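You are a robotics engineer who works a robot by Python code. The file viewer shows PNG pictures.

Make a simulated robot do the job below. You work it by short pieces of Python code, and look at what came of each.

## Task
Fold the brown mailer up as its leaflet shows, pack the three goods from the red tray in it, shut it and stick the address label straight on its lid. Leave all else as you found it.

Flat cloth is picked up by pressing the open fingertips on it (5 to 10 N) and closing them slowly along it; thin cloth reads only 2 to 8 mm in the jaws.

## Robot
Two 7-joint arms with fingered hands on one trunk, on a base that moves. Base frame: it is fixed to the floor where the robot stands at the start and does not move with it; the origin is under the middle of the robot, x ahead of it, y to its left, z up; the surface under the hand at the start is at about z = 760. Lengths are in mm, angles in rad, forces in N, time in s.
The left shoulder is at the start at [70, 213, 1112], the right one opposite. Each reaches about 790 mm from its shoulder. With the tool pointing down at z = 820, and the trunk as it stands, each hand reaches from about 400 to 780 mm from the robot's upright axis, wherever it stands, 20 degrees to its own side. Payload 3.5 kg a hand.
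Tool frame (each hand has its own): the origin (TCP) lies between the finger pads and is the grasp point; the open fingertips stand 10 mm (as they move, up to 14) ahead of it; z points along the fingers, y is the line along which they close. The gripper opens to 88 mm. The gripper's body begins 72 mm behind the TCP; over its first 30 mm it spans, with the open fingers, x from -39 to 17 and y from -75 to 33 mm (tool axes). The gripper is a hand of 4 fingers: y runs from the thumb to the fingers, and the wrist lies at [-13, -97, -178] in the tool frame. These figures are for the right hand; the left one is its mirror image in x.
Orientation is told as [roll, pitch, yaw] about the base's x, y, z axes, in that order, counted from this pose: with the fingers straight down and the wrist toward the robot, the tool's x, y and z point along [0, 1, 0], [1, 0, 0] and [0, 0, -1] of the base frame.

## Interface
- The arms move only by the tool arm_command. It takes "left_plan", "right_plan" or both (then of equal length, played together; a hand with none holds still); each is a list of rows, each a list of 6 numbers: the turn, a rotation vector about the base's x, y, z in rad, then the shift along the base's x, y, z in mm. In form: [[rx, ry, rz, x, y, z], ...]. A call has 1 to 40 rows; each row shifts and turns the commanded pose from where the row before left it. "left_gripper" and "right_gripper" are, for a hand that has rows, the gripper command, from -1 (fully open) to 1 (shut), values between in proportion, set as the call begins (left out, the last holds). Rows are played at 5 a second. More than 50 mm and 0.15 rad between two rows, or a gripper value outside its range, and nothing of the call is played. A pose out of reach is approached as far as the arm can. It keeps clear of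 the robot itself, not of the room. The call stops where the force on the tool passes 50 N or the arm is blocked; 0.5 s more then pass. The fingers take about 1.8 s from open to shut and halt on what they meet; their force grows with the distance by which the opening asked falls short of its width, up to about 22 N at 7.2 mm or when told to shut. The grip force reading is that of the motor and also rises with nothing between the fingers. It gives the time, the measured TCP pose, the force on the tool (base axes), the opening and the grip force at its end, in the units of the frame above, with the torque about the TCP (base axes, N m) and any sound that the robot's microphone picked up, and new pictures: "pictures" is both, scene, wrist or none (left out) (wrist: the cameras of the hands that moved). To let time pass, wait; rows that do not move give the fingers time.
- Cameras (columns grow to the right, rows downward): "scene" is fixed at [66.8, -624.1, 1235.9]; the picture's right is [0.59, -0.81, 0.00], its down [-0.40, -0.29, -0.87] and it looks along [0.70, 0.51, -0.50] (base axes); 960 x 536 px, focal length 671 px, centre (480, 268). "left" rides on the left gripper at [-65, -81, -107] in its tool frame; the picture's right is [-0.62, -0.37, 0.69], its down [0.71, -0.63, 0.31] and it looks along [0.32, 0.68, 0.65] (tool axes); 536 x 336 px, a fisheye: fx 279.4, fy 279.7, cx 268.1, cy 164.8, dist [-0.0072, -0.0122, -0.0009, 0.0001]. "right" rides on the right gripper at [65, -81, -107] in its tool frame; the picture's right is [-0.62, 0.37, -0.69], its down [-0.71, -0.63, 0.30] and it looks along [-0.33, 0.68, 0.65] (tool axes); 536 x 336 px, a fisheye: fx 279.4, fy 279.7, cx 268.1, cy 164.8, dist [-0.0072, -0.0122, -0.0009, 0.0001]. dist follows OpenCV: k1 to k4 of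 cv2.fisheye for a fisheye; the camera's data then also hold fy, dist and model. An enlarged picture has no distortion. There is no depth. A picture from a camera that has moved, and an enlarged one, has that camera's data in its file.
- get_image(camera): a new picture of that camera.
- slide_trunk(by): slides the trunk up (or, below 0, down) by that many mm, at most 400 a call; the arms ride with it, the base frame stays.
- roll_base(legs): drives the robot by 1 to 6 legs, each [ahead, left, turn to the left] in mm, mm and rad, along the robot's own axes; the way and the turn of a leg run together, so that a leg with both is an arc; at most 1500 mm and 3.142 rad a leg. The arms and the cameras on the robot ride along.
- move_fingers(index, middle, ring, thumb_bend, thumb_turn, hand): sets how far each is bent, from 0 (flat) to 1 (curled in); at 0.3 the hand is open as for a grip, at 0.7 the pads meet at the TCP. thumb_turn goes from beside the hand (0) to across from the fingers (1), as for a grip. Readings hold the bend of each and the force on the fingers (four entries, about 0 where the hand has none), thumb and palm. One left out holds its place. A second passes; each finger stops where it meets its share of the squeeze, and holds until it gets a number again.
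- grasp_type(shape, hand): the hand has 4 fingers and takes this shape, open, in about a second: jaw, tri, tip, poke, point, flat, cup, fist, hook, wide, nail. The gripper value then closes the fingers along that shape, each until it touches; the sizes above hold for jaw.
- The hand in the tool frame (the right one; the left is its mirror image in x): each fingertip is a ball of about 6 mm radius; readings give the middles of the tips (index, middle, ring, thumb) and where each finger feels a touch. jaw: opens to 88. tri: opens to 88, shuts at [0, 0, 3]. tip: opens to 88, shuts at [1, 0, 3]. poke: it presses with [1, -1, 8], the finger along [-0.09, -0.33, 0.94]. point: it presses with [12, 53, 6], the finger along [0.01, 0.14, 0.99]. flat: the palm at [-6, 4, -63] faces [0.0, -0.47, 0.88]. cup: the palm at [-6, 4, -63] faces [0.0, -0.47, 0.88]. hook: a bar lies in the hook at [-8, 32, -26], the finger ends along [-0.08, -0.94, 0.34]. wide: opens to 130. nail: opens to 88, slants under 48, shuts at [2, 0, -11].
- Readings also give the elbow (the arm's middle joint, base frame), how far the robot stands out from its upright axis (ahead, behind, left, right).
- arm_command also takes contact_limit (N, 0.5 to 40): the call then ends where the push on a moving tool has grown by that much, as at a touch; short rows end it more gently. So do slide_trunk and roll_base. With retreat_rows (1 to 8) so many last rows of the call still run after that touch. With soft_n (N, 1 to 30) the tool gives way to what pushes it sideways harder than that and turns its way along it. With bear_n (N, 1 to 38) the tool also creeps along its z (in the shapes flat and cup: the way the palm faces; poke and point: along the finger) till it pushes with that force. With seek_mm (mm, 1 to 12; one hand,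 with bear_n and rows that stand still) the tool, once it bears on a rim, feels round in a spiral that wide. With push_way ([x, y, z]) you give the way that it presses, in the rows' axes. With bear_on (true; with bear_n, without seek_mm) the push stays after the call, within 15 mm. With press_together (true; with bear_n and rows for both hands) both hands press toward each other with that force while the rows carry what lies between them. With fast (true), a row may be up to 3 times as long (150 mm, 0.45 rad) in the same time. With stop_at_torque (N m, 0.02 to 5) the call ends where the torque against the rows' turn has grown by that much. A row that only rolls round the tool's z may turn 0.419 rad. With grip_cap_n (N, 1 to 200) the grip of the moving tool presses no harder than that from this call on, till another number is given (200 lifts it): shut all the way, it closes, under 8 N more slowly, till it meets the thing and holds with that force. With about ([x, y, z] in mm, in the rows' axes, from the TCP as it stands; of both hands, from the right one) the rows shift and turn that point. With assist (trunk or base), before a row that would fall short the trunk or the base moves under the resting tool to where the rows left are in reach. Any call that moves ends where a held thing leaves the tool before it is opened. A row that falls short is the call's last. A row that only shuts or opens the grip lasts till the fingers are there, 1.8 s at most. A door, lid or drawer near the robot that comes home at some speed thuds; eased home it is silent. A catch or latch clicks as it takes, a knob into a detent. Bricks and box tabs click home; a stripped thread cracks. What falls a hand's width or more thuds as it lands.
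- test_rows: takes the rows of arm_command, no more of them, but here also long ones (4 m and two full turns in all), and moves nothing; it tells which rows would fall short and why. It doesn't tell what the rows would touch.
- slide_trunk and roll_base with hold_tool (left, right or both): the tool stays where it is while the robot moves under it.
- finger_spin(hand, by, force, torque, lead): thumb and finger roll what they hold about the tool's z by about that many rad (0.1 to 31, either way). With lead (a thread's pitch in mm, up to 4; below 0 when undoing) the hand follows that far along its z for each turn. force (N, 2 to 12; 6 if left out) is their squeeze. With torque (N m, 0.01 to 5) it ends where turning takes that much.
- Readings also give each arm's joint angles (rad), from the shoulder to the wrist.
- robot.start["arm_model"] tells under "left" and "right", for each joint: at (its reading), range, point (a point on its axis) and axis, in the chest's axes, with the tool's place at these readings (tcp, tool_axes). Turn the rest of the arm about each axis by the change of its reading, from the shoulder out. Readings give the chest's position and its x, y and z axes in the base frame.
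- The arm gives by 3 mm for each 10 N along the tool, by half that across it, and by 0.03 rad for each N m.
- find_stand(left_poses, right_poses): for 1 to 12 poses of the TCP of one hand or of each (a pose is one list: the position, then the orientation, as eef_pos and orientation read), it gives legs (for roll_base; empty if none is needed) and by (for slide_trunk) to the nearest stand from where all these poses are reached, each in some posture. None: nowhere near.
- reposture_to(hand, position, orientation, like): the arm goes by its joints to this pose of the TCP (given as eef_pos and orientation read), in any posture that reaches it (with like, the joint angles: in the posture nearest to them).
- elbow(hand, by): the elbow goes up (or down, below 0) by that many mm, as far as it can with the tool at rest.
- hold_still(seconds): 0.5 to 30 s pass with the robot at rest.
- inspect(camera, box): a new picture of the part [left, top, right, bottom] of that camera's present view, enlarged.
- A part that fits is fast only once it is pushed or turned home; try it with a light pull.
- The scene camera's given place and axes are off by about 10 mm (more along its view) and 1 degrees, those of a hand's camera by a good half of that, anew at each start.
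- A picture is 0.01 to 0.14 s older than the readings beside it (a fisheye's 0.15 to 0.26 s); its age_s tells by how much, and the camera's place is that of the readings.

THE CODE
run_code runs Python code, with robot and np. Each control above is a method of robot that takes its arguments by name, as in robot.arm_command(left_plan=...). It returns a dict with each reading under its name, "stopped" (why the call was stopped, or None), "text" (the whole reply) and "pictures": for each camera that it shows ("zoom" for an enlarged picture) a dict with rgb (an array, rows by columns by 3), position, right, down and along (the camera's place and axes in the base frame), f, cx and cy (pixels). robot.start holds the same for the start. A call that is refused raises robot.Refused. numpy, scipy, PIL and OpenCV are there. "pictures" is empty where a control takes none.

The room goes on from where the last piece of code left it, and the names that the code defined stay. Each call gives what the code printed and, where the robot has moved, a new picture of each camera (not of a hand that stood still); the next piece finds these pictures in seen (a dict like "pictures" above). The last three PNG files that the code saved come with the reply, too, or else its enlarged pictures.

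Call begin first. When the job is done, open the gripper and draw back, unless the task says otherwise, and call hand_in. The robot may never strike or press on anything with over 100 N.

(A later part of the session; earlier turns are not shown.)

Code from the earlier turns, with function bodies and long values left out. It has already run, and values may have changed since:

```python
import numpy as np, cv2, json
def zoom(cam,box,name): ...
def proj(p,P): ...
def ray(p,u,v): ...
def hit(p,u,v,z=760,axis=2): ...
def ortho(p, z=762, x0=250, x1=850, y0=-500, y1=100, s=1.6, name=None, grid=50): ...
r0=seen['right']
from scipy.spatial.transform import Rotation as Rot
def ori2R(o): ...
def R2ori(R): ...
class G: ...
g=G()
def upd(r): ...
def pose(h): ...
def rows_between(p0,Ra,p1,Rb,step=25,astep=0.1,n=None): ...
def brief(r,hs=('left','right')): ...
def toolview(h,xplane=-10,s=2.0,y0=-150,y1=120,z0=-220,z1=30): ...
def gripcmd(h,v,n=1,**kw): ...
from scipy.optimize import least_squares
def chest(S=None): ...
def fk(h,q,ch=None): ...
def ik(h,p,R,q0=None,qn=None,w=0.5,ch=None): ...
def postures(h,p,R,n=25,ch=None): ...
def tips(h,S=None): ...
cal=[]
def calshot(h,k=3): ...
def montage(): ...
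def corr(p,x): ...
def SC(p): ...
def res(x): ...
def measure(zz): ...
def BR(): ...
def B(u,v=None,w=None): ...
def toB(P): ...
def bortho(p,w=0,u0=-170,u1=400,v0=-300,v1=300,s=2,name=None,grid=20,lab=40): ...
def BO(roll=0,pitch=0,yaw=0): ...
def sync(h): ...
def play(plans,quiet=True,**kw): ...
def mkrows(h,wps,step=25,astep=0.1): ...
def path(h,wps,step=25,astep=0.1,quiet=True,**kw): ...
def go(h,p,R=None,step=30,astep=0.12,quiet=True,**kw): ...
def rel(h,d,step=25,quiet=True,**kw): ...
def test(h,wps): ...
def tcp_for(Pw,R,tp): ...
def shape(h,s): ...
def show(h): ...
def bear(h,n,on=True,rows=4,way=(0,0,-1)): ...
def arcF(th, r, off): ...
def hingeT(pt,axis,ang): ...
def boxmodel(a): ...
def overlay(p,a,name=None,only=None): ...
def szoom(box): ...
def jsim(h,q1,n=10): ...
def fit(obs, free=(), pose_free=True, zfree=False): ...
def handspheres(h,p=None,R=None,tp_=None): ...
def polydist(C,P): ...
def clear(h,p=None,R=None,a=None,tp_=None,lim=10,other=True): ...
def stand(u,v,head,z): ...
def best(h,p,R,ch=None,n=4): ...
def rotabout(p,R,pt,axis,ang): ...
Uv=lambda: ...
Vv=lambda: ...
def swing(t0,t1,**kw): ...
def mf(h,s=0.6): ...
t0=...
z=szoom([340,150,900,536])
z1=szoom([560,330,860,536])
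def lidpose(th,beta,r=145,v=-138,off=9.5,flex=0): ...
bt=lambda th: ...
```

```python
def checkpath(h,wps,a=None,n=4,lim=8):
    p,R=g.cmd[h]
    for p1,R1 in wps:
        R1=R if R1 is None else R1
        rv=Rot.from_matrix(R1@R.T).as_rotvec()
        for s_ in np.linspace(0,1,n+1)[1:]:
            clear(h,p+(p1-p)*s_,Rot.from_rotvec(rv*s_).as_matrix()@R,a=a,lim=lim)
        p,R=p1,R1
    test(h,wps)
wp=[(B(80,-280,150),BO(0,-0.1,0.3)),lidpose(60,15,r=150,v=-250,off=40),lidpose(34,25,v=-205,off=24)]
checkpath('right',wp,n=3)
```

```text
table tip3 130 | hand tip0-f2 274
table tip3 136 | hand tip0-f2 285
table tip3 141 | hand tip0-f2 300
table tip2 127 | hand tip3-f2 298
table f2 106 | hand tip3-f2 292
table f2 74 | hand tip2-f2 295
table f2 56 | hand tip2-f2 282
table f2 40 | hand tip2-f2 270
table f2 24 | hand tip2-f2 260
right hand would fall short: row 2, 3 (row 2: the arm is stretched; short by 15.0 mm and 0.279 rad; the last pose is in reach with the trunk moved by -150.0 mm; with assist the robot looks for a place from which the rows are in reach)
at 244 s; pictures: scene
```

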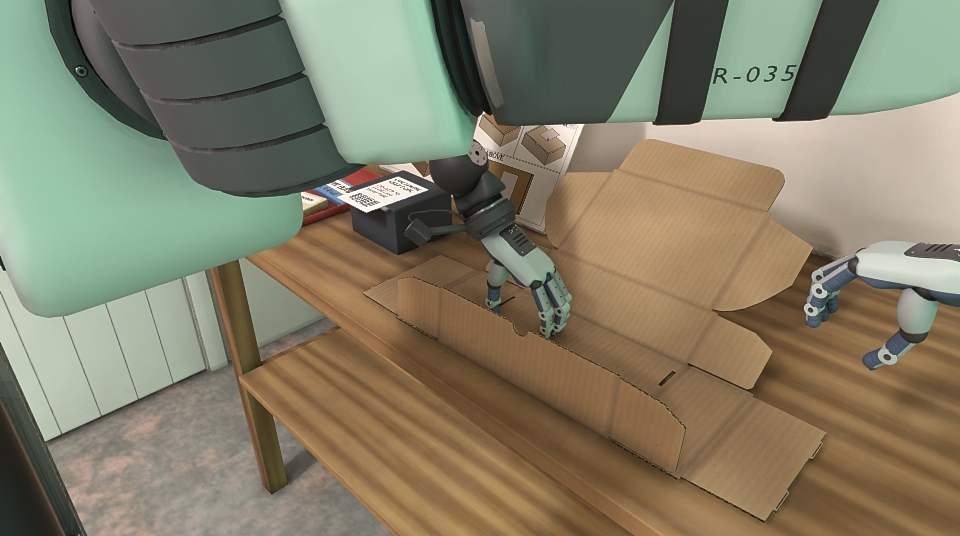

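```python
r=upd(robot.slide_trunk(by=-60,hold_tool='both')); print(r['stopped'],r['chest position']); sync('right'); show('left'); show('right')
wp=[(B(70,-270,150),BO(0,-0.1,0.3)),lidpose(60,25,r=140,v=-225,off=40),lidpose(34,32,r=128,v=-200,off=24),lidpose(34,25,off=20)]
checkpath('right',wp,n=2)
```

```text
None [221.4, -177.1, 1125.2]
l tcp [7.1, 67.0, 9.3] tips [[6.4, 30.9, 6.3], [20.4, 29.9, 6.9], [35.3, 32.2, 8.6], [2.1, 105.8, 6.8]] F [0.6, -0.4, 16.1] ff [3.3, 6.5, 0.1, 0.0, 6.4, 0.1] w 61.7 q [1.8, 0.37, 0.7, 1.85, 0.11, 0.03, -1.52]
r tcp [30.7, -271.0, 134.3] tips [[30.5, -243.6, 139.0], [43.8, -245.5, 138.0], [57.8, -249.1, 142.0], [26.3, -295.5, 124.2]] F [-0.3, -0.1, -0.5] ff [0.0, 0.1, 0.1, 0.1, 0.0, 0.0] w 41.1 q [2.06, 0.85, 0.15, 1.26, -0.68, -1.14, -1.53]
table tip3 131 | hand tip0-f2 273
table tip3 141 | hand tip0-f2 289
table tip2 109 | hand tip3-f2 275
table wrist 54 | hand tip2-f2 267
table f2 37 | hand tip2-f2 256
table f2 14 | hand tip2-f2 246
table f2 21 | hand tip2-f2 225
table f2 28 | hand tip2-f2 207
every row is in reach
at 246 s; pictures: scene
```

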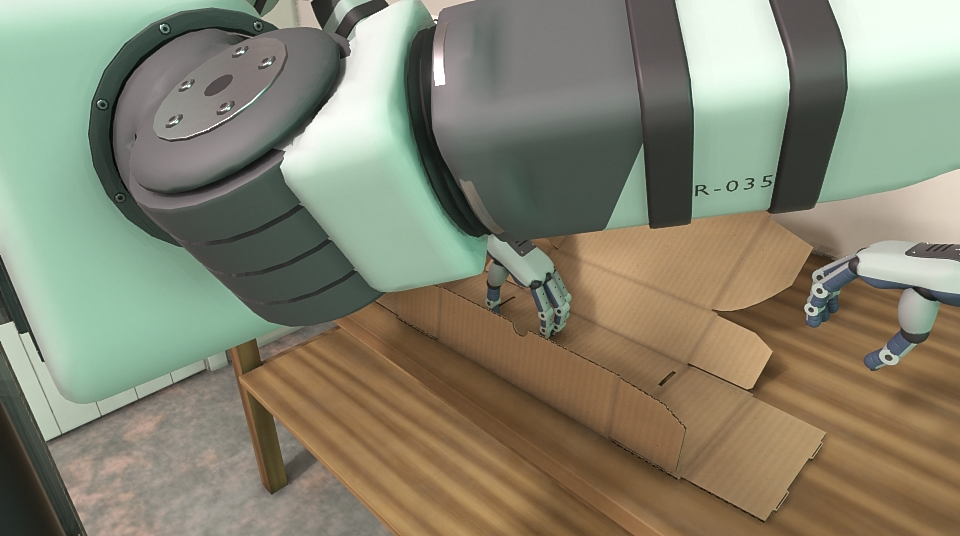

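```python
bear('left',18,rows=4)
path('right',wp[:3],quiet=False)
if g.ok: path('right',wp[3:],step=10,contact_limit=4,quiet=False)
if g.ok:
  t0=34
  for t in (50,65,80,97):
    path('right',[lidpose(x,bt(x)) for x in np.linspace(t0,t,5)[1:]],step=10,quiet=False,contact_limit=8); t0=t
    if not g.ok: break
show('left')
```

```text
l tcp [7.1, 66.7, 9.3] tips [[6.4, 30.6, 6.3], [21.0, 29.9, 6.3], [35.4, 31.9, 8.6], [2.1, 105.5, 6.8]] F [0.2, 1.5, 17.4] ff [4.2, 6.7, 0.0, 0.0, 5.8, 0.0] w 61.5 q [1.8, 0.37, 0.7, 1.85, 0.11, 0.03, -1.52]
r tcp [184.1, -207.3, 79.6] tips [[204.2, -206.8, 60.3], [195.1, -198.9, 54.3], [183.1, -194.9, 46.2], [170.4, -205.5, 102.7]] F [0.1, 0.0, 0.5] ff [0.0, 0.1, 0.0, 0.1, 0.1, 0.0] w 41.1 q [1.09, 0.82, 1.38, 0.98, -0.31, -0.68, 0.87]
r tcp [198.4, -143.3, 92.6] tips [[218.4, -142.1, 73.3], [208.7, -135.6, 66.7], [196.3, -133.4, 58.4], [184.5, -141.4, 115.5]] F [-1.0, -0.2, 0.5] ff [0.0, 0.0, 0.1, 0.0, 0.0, 0.1] w 41.1 q [1.21, 0.75, 1.29, 1.05, -0.22, -0.61, 0.81]
r tcp [160.6, -143.7, 128.4] tips [[185.1, -142.1, 115.3], [176.6, -138.2, 104.8], [167.6, -136.1, 94.3], [140.8, -141.5, 146.4]] F [-0.5, 0.8, -0.9] ff [0.4, 0.5, 0.1, 0.0, 0.1, 0.1] w 42.1 q [1.24, 0.88, 1.24, 1.25, -0.38, -0.58, 0.59]
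r tcp [125.5, -142.8, 147.1] tips [[152.5, -140.6, 140.5], [145.7, -136.9, 127.4], [141.3, -137.3, 115.3], [101.6, -140.6, 159.2]] F [1.9, -0.8, -0.5] ff [0.5, 1.0, 0.1, 0.1, 0.0, 0.1] w 41.3 q [1.23, 0.96, 1.2, 1.36, -0.54, -0.58, 0.36]
r tcp [84.9, -141.9, 153.3] tips [[112.7, -139.4, 153.7], [110.3, -138.1, 140.7], [108.4, -138.5, 126.3], [58.7, -139.5, 158.6]] F [1.2, -1.0, -0.1] ff [0.4, 1.0, 0.1, 0.0, 0.0, 0.0] w 41.4 q [1.18, 1.04, 1.2, 1.47, -0.65, -0.6, 0.09]
r tcp [39.8, -141.9, 151.1] tips [[66.1, -137.3, 159.2], [67.8, -138.9, 146.0], [70.2, -141.2, 131.9], [13.2, -139.5, 148.2]] F [1.3, 0.1, 0.6] ff [0.3, 1.0, 0.1, 0.0, 0.1, 0.0] w 41.7 q [1.16, 1.11, 1.12, 1.56, -0.81, -0.62, -0.23]
l tcp [7.0, 66.7, 9.2] tips [[6.2, 30.6, 6.2], [20.8, 29.8, 6.1], [35.2, 31.9, 8.5], [2.1, 105.5, 6.8]] F [0.3, 0.0, 19.2] ff [3.6, 7.2, 0.1, 0.0, 8.1, 0.0] w 61.9 q [1.8, 0.37, 0.7, 1.85, 0.11, 0.03, -1.52]
at 268 s; pictures: scene, right
```

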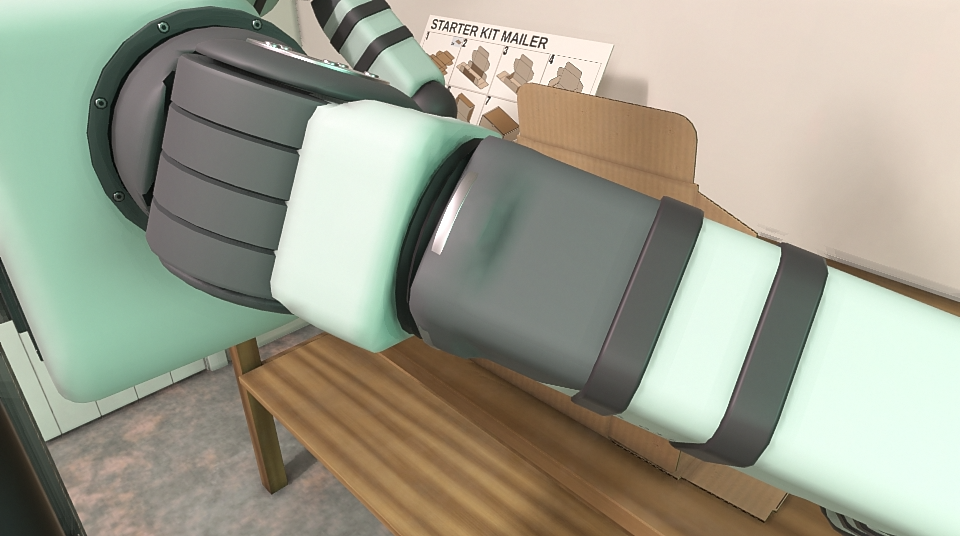

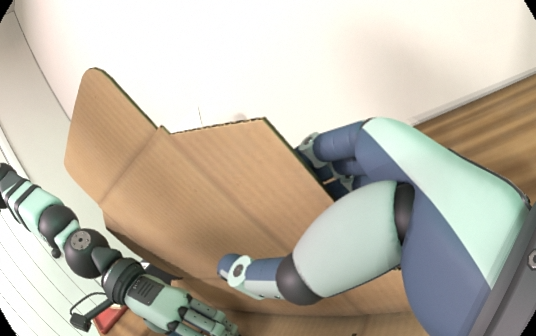

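```python
sav=(g.bc.copy(),g.byaw)
g.byaw=np.radians(-11.2); g.bc=np.array([611.8,-324.6,763.]); g.bc=B(-2.5,1,0); bc_i=g.bc.copy()
wp_pics=[('right',robot.start['pictures']['right']),('right',r0),('left',robot.start['pictures']['left'])]+[(c_['h'],c_['w']) for c_ in cal]
obsW=[]; tiles=[]
for h,p in wp_pics:
    for su in (40.75,-40.75):
        for sv in (115.75,-115.75):
            uv=proj(p,B(su,sv,0))
            if not(15<uv[0]<520 and 15<uv[1]<320): continue
            im=bortho(p,u0=su-30,u1=su+30,v0=sv-16,v1=sv+16,s=3,grid=0).astype(float)
            gr=im.mean(2); med=np.median(gr); m=(gr<0.78*med).astype(np.uint8)
            n_,lab_,st,cen=cv2.connectedComponentsWithStats(m)
            ok=[i for i in range(1,n_) if 80<st[i,3]<115 and st[i,2]<30 and st[i,0]>0 and st[i,1]>0 and st[i,1]+st[i,3]<180]
            if len(ok)!=1 or (im[...,0]<im[...,2]).mean()>0.01: continue
            cx_,cy_=cen[ok[0]]; P=B(su+30-cy_/3,sv+16-cx_/3,0)
            obsW.append((h,p,np.array([su,sv,0.]),proj(p,P)))
print(len(obsW),[o[0][0] for o in obsW])
def wcorr(p,x):
    q=dict(p); C=np.stack([p['right'],p['down'],p['along']],1); C2=C@Rot.from_rotvec(x[:3]).as_matrix()
    q['right'],q['down'],q['along']=C2.T; q['position']=np.asarray(p['position'])+C@x[3:6]; return q
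def f(x):
    o=[]
    for h,p,P,uv in obsW:
        q=wcorr(p,x[:6] if h=='right' else x[6:12])
        Pw=bc_i+[x[12],x[13],0]+Rot.from_euler('z',np.radians(-11.2)+x[14]).apply(P)
        o+=list((proj(q,Pw)-uv)*np.linalg.norm(Pw-p['position'])/279/1.0)
    return np.r_[o,x[:3]/0.01,x[3:6]/5,x[6:9]/0.01,x[9:12]/5,x[12:14]/2,x[14]/0.005]
s=least_squares(f,np.zeros(15)); print(s.x.round(4)); print(np.abs(f(np.zeros(15))[:2*len(obsW)]).mean(),s.fun[:2*len(obsW)].round(1))
XW={'right':s.x[:6],'left':s.x[6:12]}
g.bc,g.byaw=sav
def wimg(h): return wcorr(robot.get_image(camera=h)['pictures'][h],XW[h])
def up(p,k=2):
    q=dict(p); q['rgb']=cv2.resize(p['rgb'],None,fx=k,fy=k,interpolation=cv2.INTER_CUBIC); q['f']=p['f']*k; q['fy']=p.get('fy',p['f'])*k; q['cx']=(p['cx']+.5)*k-.5; q['cy']=(p['cy']+.5)*k-.5; return q
g.a.update(B=92,L=5,Wr=5)
wl=up(wimg('left')); wr=up(wimg('right'))
overlay(wl,g.a,'ovl.png'); overlay(wr,g.a,'ovr.png');
```

```text
20 ['r', 'r', 'r', 'r', 'r', 'r', 'l', 'r', 'r', 'r', 'r', 'r', 'r', 'r', 'r', 'r', 'l', 'l', 'l', 'l']
[-1.9000e-03  3.9000e-03  1.4000e-03 -2.2815e+00 -8.9100e-01  8.4525e+00
 -4.6000e-03 -2.0000e-03 -3.0000e-04  3.0790e-01 -5.2639e+00  8.2870e-01
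  6.1960e-01 -4.0440e-01 -3.0000e-03]
2.2892599389085238 [-0.5 -0.3 -2.2  0.1 -0.3  0.1  1.   0.1  0.5  0.8  0.9 -1.3 -0.4  0.6
  0.2 -0.5  0.8 -0.3 -0.   0.7 -0.1 -2.1 -0.5 -1.  -0.6  1.2 -1.2  0.6
  0.7  0.8  1.5  0.9 -0.4  0.1 -0.4  0.5  0.6 -0.3  0.6 -1.1]
at 268 s; pictures: ovl.png, ovr.png
```

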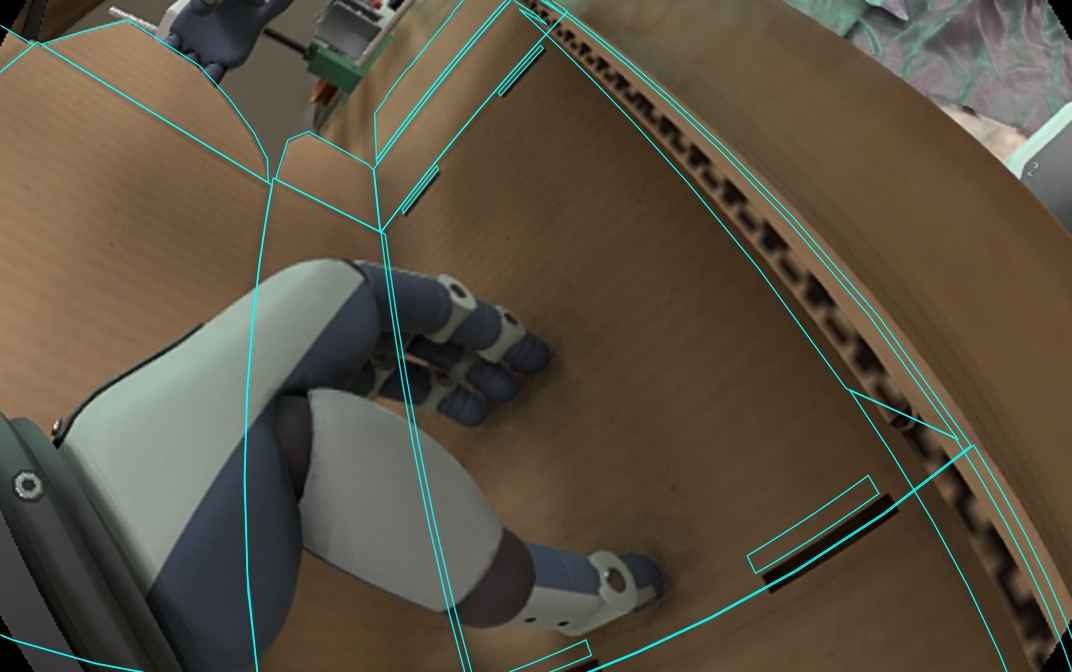

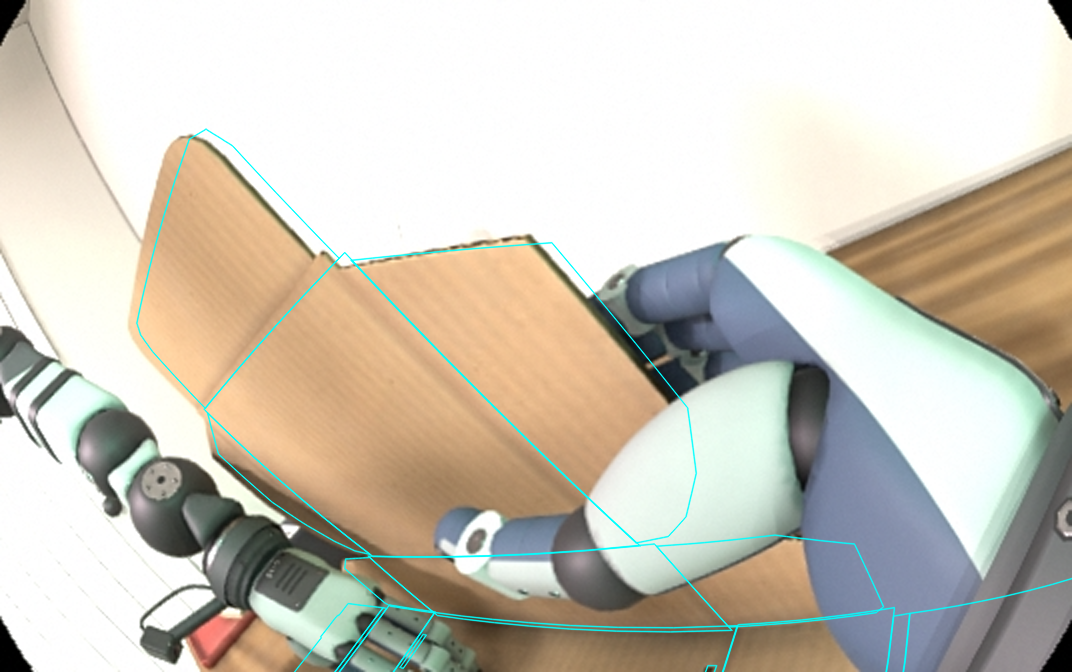

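```python
path('right',[lidpose(x,bt(x)) for x in (90,80,70)],step=10,quiet=False)
TC=[[-5,5,2],[9,6,2],[23,8,0],[-1,-5,1]]
for P_,R_,tt in [(B(-15,140,10),BO(0,-0.3,-1.57),TC),(B(-10,165,10),BO(0,0,-1.57),None),(B(-20,130,10),BO(0,-0.2,-1.57),TC),(B(-20,160,10),BO(0,0,-1.4),None)]:
    clear('left',P_,R_,a=dict(F=97,B=124,L=7),tp_=tt,lim=14); print(best('left',P_,R_)[0])
```

```text
r tcp [111.4, -142.5, 151.8] tips [[138.8, -139.0, 147.6], [134.3, -136.7, 134.7], [129.1, -137.7, 121.4], [86.6, -140.1, 161.9]] F [-0.3, 0.2, -0.5] ff [0.2, 0.2, 0.1, 0.0, 0.0, 0.0] w 41.0 q [1.22, 0.99, 1.21, 1.4, -0.57, -0.58, 0.27]
base:f0 14,tip0 9,f1 14,tip1 9,tip2 10 | L:f2 11 | Ol:f0 13,tip0 3,f1 13,tip1 3,tip2 6,tip3 1 | Wl:palm -8,f1 9,f2 -5 | table tip3 4 | hand f2-tip2 275
0.631712033419727
base:f0 11,tip0 3,f1 11,tip1 2,f2 13,tip2 4 | B:f2 12 | L:f2 13 | eBl:f2 12 | Ol:f0 10,tip0 0,f1 11,tip1 -0,f2 13,tip2 2,tip3 5 | Sl:tip3 2 | Il:tip3 1 | Wl:palm -11,f1 9,f2 -5 | table tip1 3 | hand f2-tip2 273
0.5631021261573814
base:f0 12,tip0 3,f1 12,tip1 3,f2 14,tip2 5,tip3 9 | L:palm 4,f2 1 | Ol:f0 12,tip0 3,f1 13,tip1 3,tip2 5,tip3 2 | Wl:flange 2,palm -11,f1 14,f2 -0 | table tip3 5 | hand f2-tip2 267
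0.5822178743194163
base:f0 10,tip0 0,f1 11,tip1 0,f2 13,tip2 3 | Ol:f0 11,tip0 0,f1 11,tip1 -0,f2 13,tip2 2,tip3 2 | Sl:tip3 1 | Il:tip3 2 | Wl:flange 7,palm -6,f1 13,f2 -1 | table tip1 3 | hand f2-tip2 274
0.464192827909928
at 270 s; pictures: scene, right
```

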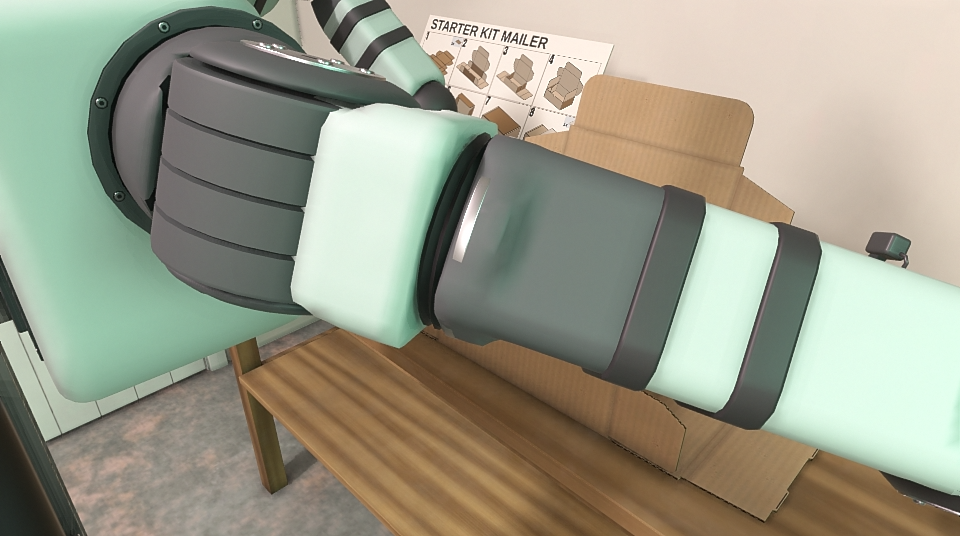

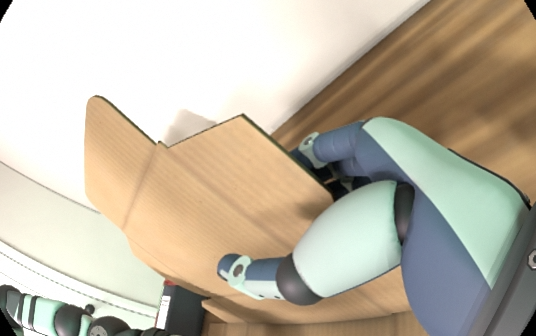

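```python
def minclear(h,p,R,a,tp_=None,skip=()):
    C,r_,nm=handspheres(h,p,R,tp_); Cb=toB(C); m=99,''
    for k,P in boxmodel(a).items():
        if k.startswith('slot') or k in skip: continue
        d=polydist(Cb,P)-r_; i=d.argmin()
        if d[i]<m[0]: m=(round(d[i],1),k+':'+nm[i])
    return m
out=[]
for u_ in (-35,-20):
  for v_ in (140,160):
    for ro,pi,ya in ((0,-0.45,-1.57),(0,-0.45,-1.2),(0.2,-0.4,-1.57),(-0.2,-0.4,-1.57),(0,-0.3,-1.0)):
        P_=B(u_,v_,9); R_=BO(ro,pi,ya)
        m=min(minclear('left',P_,R_,dict(F=97,B=b,L=7),TC,skip=('base','Ol','Sl','Il')) for b in (115,124))
        out.append((m,u_,v_,ro,pi,ya))
for o in sorted(out,reverse=True)[:10]: print(o)
```

```text
((np.float64(10.2), 'Wl:palm'), -35, 160, 0, -0.45, -1.57)
((np.float64(8.7), 'Wl:f2'), -20, 160, 0, -0.45, -1.2)
((np.float64(8.3), 'Wl:palm'), -35, 140, 0, -0.45, -1.57)
((np.float64(6.0), 'eFl:thumb'), -35, 160, 0, -0.45, -1.2)
((np.float64(6.0), 'Wl:palm'), -20, 160, 0.2, -0.4, -1.57)
((np.float64(5.9), 'Wl:f2'), -20, 160, 0, -0.3, -1.0)
((np.float64(5.1), 'Wl:palm'), -35, 160, -0.2, -0.4, -1.57)
((np.float64(4.8), 'Wl:palm'), -20, 140, 0.2, -0.4, -1.57)
((np.float64(3.7), 'eFl:palm'), -35, 160, 0.2, -0.4, -1.57)
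((np.float64(2.7), 'eFl:palm'), -35, 140, 0.2, -0.4, -1.57)
at 270 s; pictures: none, as the robot has not moved
```

```python
g.a.update(B=65,L=0,Wr=0)
sync('left'); rel('left',(0,0,12),step=6); sync('left'); go('left',B(-5,90,40),None); gripcmd('left',0.92)
Rh=BO(0,-0.5,-1.47)
path('left',[(B(-25,160,35),Rh)]); clear('left'); go('left',B(-25,160,12),step=8); bear('left',16,rows=10)
print(minclear('left',*pose('left'),dict(F=97,B=124,L=7),skip=('base','Ol','Sl','Il')))
bt=lambda th:np.interp(th,[34,90,130],[25,3,-20])
t0=70
for t in (90,105,116,125):
    path('right',[lidpose(x,bt(x)) for x in np.linspace(t0,t,5)[1:]],step=10,quiet=False,contact_limit=6); t0=t
    if not g.ok: break
show('left')
g.a.update(B=120,L=5,Wr=5)
wl=up(wimg('left')); wr=up(wimg('right'))
overlay(wl,g.a,'ovl.png'); overlay(wr,g.a,'ovr.png');
```

```text
table tip3 26 | hand f2-tip3 294
l tcp [-25.4, 157.9, 13.7] tips [[-29.7, 149.2, 14.6], [-16.3, 150.3, 14.8], [-1.0, 152.6, 18.7], [-26.5, 162.7, 7.8]] F [-1.0, 1.1, 17.1] ff [0.0, 0.0, 0.0, 0.1, 17.7, 0.0] w 4.6 q [1.6, 0.89, 0.53, 1.91, -0.43, -0.32, -2.04]
(np.float64(3.3), 'Wl:f2')
r tcp [58.9, -140.8, 151.5] tips [[86.7, -138.1, 155.2], [86.1, -136.6, 143.5], [85.9, -139.8, 128.5], [32.1, -138.4, 152.0]] F [0.5, -0.4, 0.0] ff [1.0, 0.0, 0.0, 0.0, 0.0, 0.1] w 41.8 q [1.22, 1.08, 1.11, 1.53, -0.74, -0.6, -0.11]
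r tcp [21.0, -140.6, 144.5] tips [[45.4, -135.8, 156.3], [49.6, -137.8, 143.4], [53.1, -143.1, 129.6], [-4.9, -138.1, 137.6]] F [1.4, -0.3, 1.0] ff [1.1, 0.1, 0.0, 0.0, 0.0, 0.1] w 41.8 q [1.22, 1.15, 1.01, 1.64, -0.83, -0.59, -0.45]
r tcp [-6.3, -138.9, 130.4] tips [[16.6, -134.6, 146.6], [22.0, -136.8, 134.6], [27.9, -143.6, 122.3], [-30.3, -136.6, 118.4]] F [1.4, 0.9, 1.1] ff [1.2, 0.1, 0.1, 0.0, 0.1, 0.0] w 41.9 q [1.18, 1.18, 0.96, 1.7, -0.94, -0.59, -0.7]
r tcp [-26.5, -137.7, 115.4] tips [[-6.1, -132.9, 134.6], [1.0, -136.4, 123.8], [8.3, -144.5, 113.1], [-48.2, -135.3, 99.7]] F [0.7, -1.3, 0.7] ff [1.3, 0.1, 0.0, 0.0, 0.0, 0.0] w 41.7 q [1.12, 1.18, 0.92, 1.72, -1.04, -0.58, -0.91]
l tcp [-25.7, 157.4, 13.7] tips [[-29.9, 148.8, 14.6], [-16.6, 149.9, 14.8], [-1.2, 152.2, 18.8], [-26.1, 162.7, 8.5]] F [-1.6, -1.2, 15.8] ff [0.0, 0.1, 0.0, 0.1, 16.0, 0.1] w 5.9 q [1.6, 0.89, 0.53, 1.91, -0.44, -0.32, -2.04]
at 288 s; pictures: scene, right, left, ovl.png, ovr.png
```

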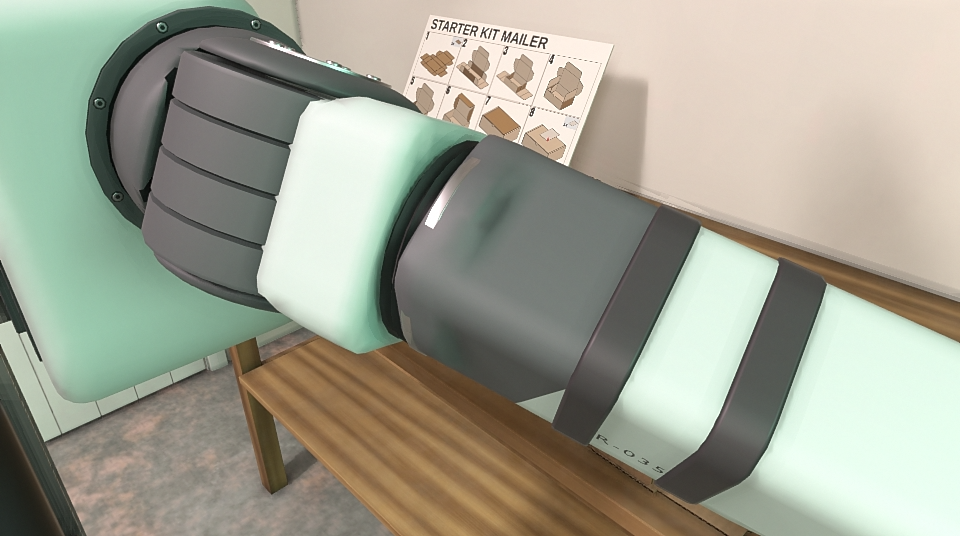

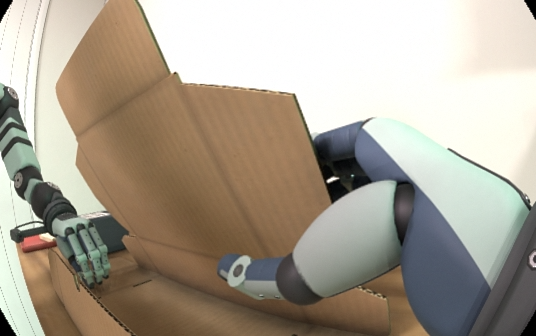

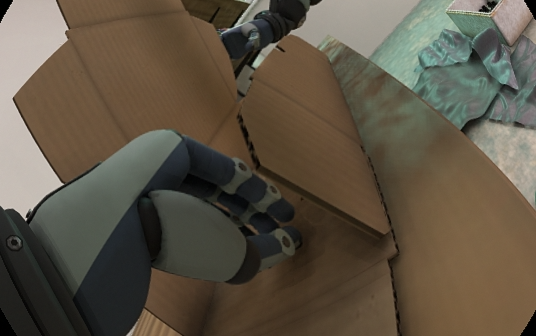

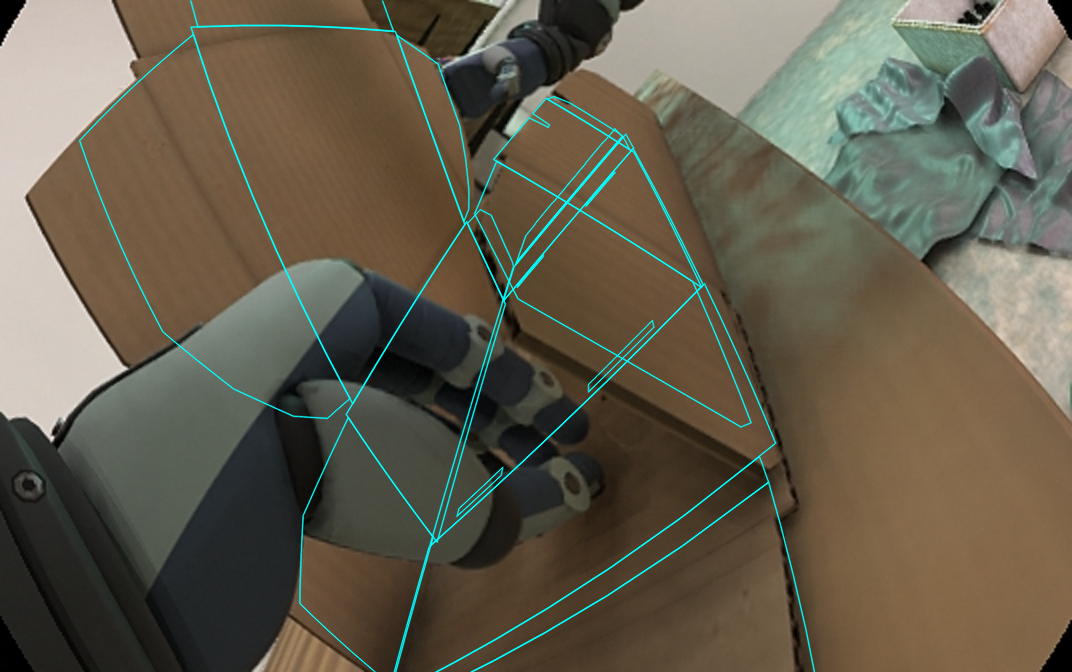

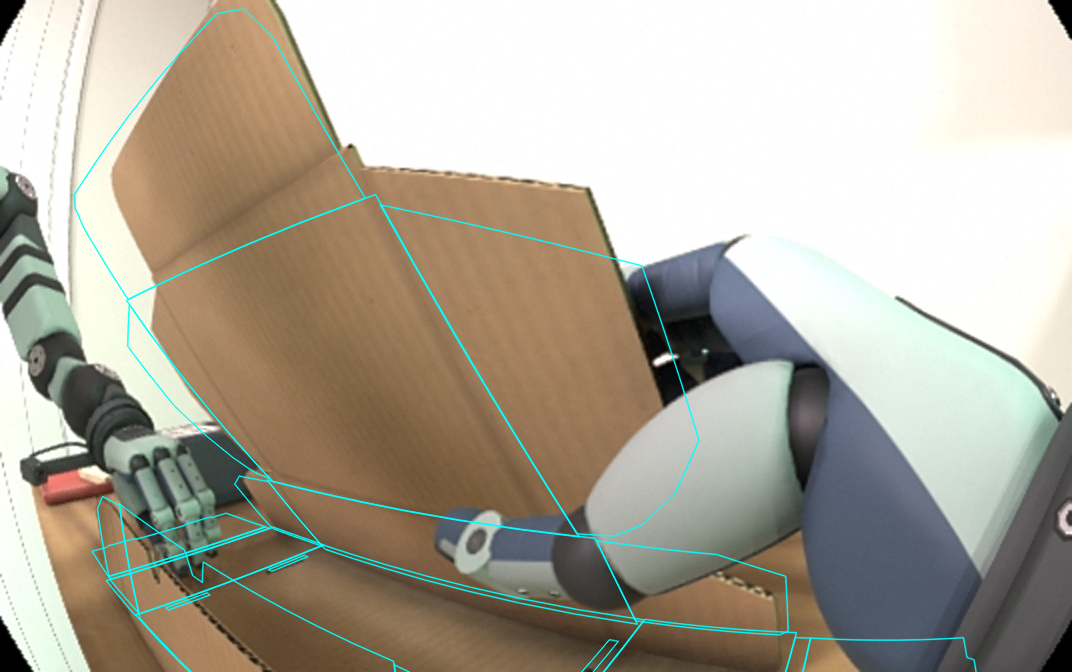

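```python
fit([(wl,'Wl',5,(27,197)),(wl,'L',2,(133,62)),(wl,'Ol',3,(797,508)),(wl,'eFl',3,(515,335)),(wr,'Wr',5,(588,188)),(wr,'L',1,(350,146)),(wr,'L',2,(153,277)),(wr,'eBr',3,(777,598)),(wr,'eBr',2,(781,665))],free=('B','L','Wr'))
overlay(wl,g.a,'ovl.png'); overlay(wr,g.a,'ovr.png'); show('left'); show('right')
```

```text
bc [ 609.7 -321.9  763. ] yaw -12.63 {'B': np.float64(109.2), 'L': np.float64(9.7), 'Wr': np.float64(1.7)} res [-0.4 -0.1 -0.1  0.  -2.3 -2.9 -1.7  0.3  1.4  1.7  1.1  1.1 -1.  -0.7
 -1.3 -0.4 -2.   3.1]
l tcp [-23.3, 150.7, 13.7] tips [[-26.8, 141.7, 14.6], [-13.6, 144.0, 14.8], [1.5, 147.6, 18.8], [-24.3, 155.9, 8.5]] F [-1.4, -1.3, 15.8] ff [0.0, 0.1, 0.0, 0.1, 16.0, 0.1] w 5.9 q [1.6, 0.89, 0.53, 1.91, -0.44, -0.32, -2.04]
r tcp [2.0, -143.3, 115.4] tips [[21.9, -136.8, 134.6], [29.2, -139.6, 123.8], [37.2, -147.0, 113.1], [-19.9, -142.9, 99.7]] F [0.8, -1.3, 0.7] ff [1.3, 0.1, 0.0, 0.0, 0.0, 0.0] w 41.7 q [1.12, 1.18, 0.92, 1.72, -1.04, -0.58, -0.91]
at 288 s; pictures: ovl.png, ovr.png
```

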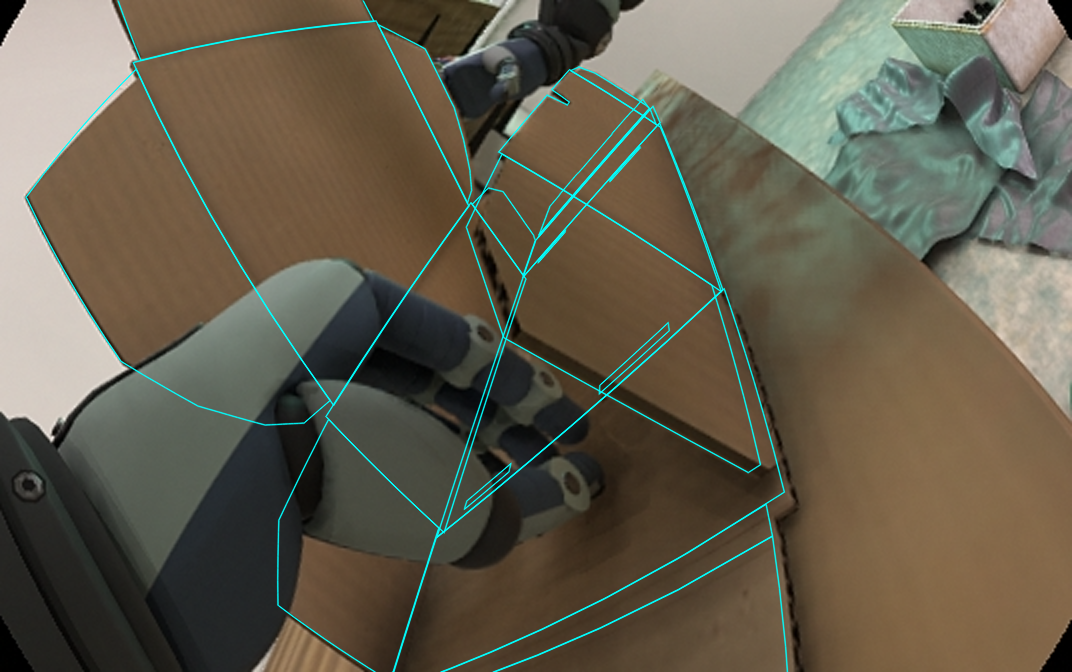

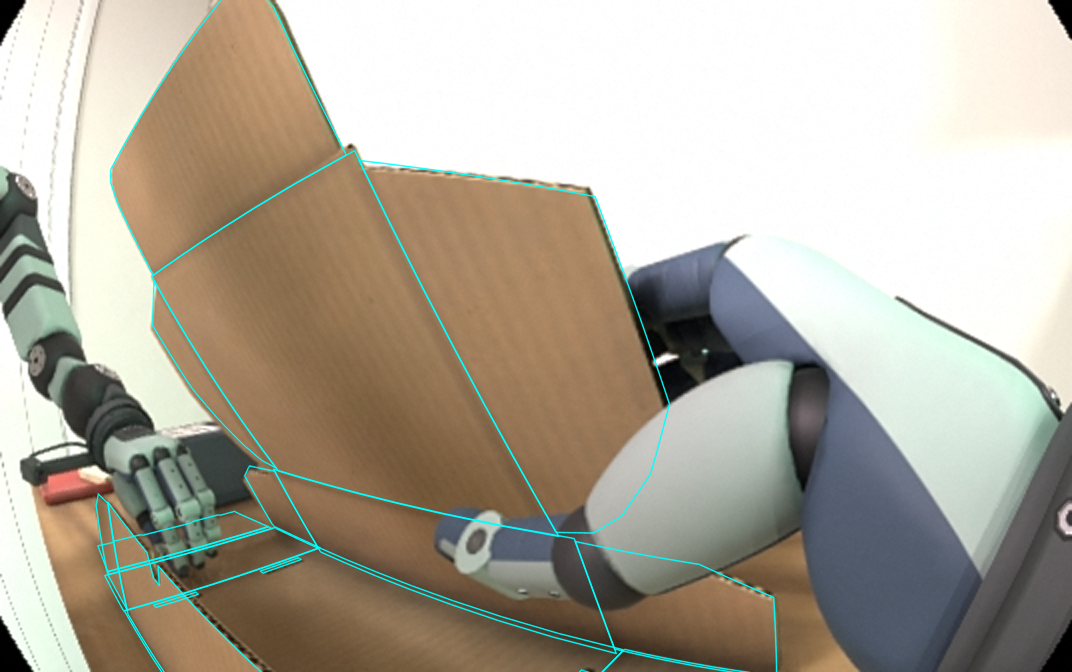

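```python
bear('left',22,rows=5)
path('right',[lidpose(x,-15,r=132,v=-137) for x in (116,120,124,127)],step=8,quiet=False,contact_limit=6)
g.a.update(B=121,L=10)
wl=up(wimg('left')); wr=up(wimg('right'))
overlay(wl,g.a,'ovl.png'); overlay(wr,g.a,'ovr.png'); show('left')
```

```text
l tcp [-22.9, 151.5, 13.7] tips [[-26.4, 142.5, 14.6], [-13.2, 144.8, 14.8], [1.9, 148.4, 18.7], [-25.0, 155.9, 9.2]] F [-2.5, 1.0, 20.2] ff [0.0, 0.0, 0.0, 0.1, 19.8, 0.0] w 4.4 q [1.6, 0.89, 0.53, 1.9, -0.44, -0.33, -2.04]
r tcp [-21.4, -138.6, 101.6] tips [[-2.8, -134.3, 121.5], [5.7, -137.1, 111.0], [14.2, -144.9, 100.9], [-42.6, -136.2, 85.2]] F [0.4, -0.0, 0.7] ff [0.3, 0.5, 0.1, 0.1, 0.0, 0.0] w 41.8 q [0.99, 1.16, 0.93, 1.74, -1.17, -0.54, -1.0]
l tcp [-21.9, 150.4, 11.5] tips [[-25.4, 141.4, 12.4], [-12.2, 143.6, 12.6], [2.9, 147.3, 16.5], [-22.2, 154.9, 7.9]] F [-1.8, -0.5, 18.3] ff [0.0, 0.1, 0.0, 0.0, 18.8, 0.0] w 7.9 q [1.6, 0.89, 0.53, 1.9, -0.44, -0.33, -2.04]
at 293 s; pictures: scene, right, ovl.png, ovr.png
```

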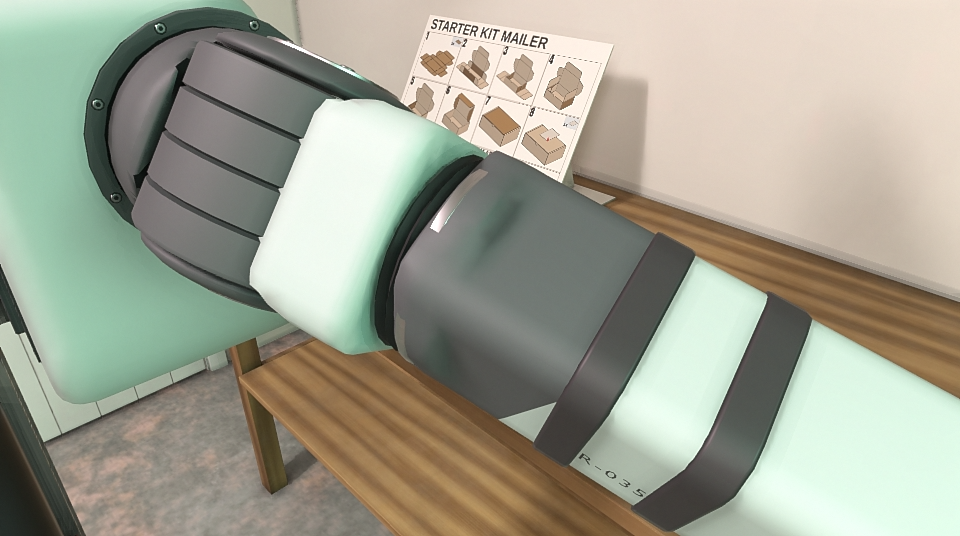

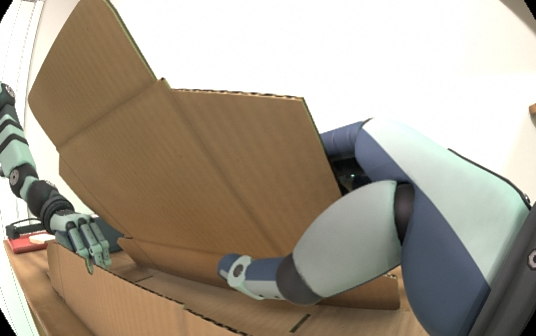

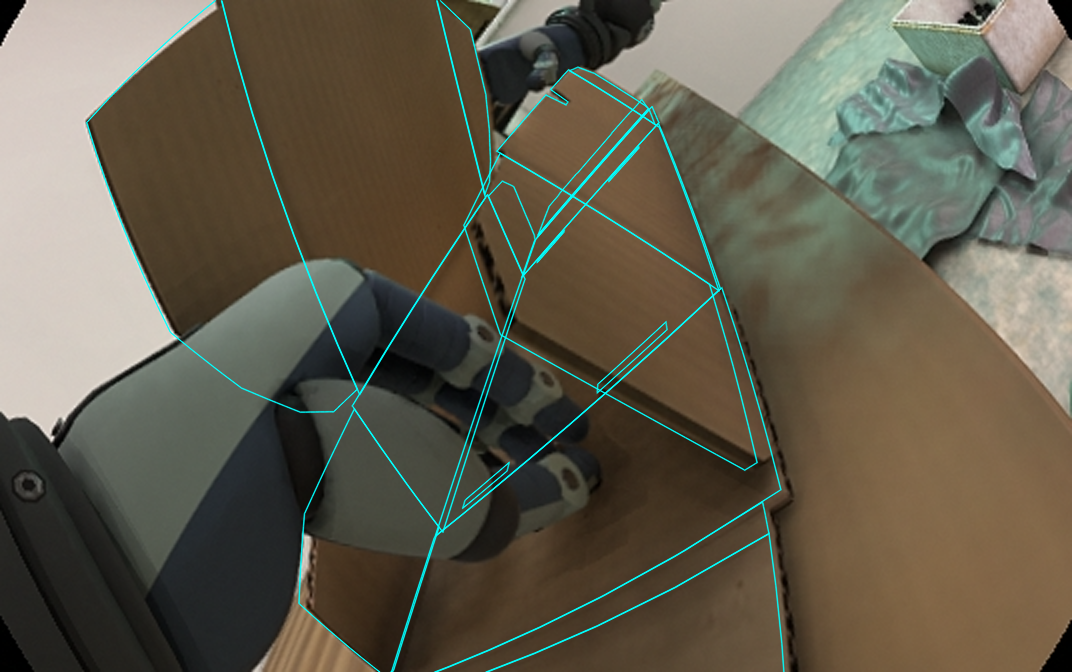

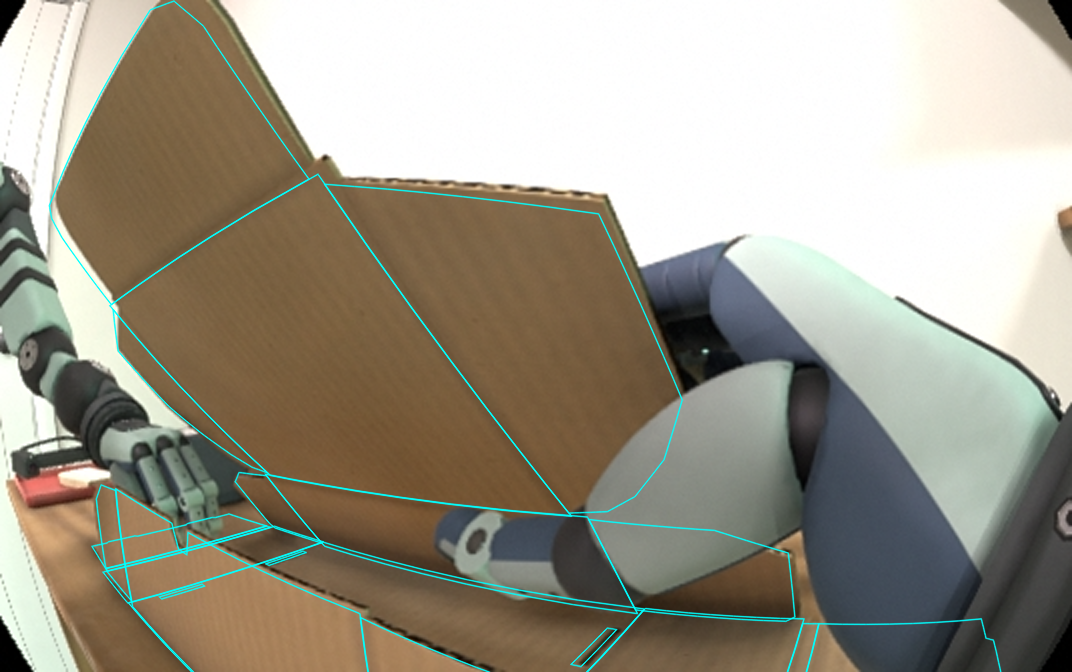

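```python
upd(robot.hold_still(seconds=4))
path('right',[lidpose(x,bt(x),r=135,v=-137) for x in (120,110,100,92,86)],step=10,quiet=False)
g.a.update(B=93,L=3,Wr=0)
wl=up(wimg('left')); wr=up(wimg('right'))
overlay(wl,g.a,'ovl.png'); overlay(wr,g.a,'ovr.png');
```

```text
r tcp [69.5, -142.1, 145.5] tips [[96.7, -139.6, 149.4], [96.2, -137.6, 135.8], [95.4, -139.7, 120.4], [42.8, -139.8, 147.9]] F [-0.2, -0.2, 0.7] ff [0.0, 0.0, 0.0, 0.0, 0.1, 0.1] w 42.0 q [1.23, 1.15, 1.03, 1.67, -0.76, -0.48, -0.12]
at 300 s; pictures: scene, right, ovl.png, ovr.png
```

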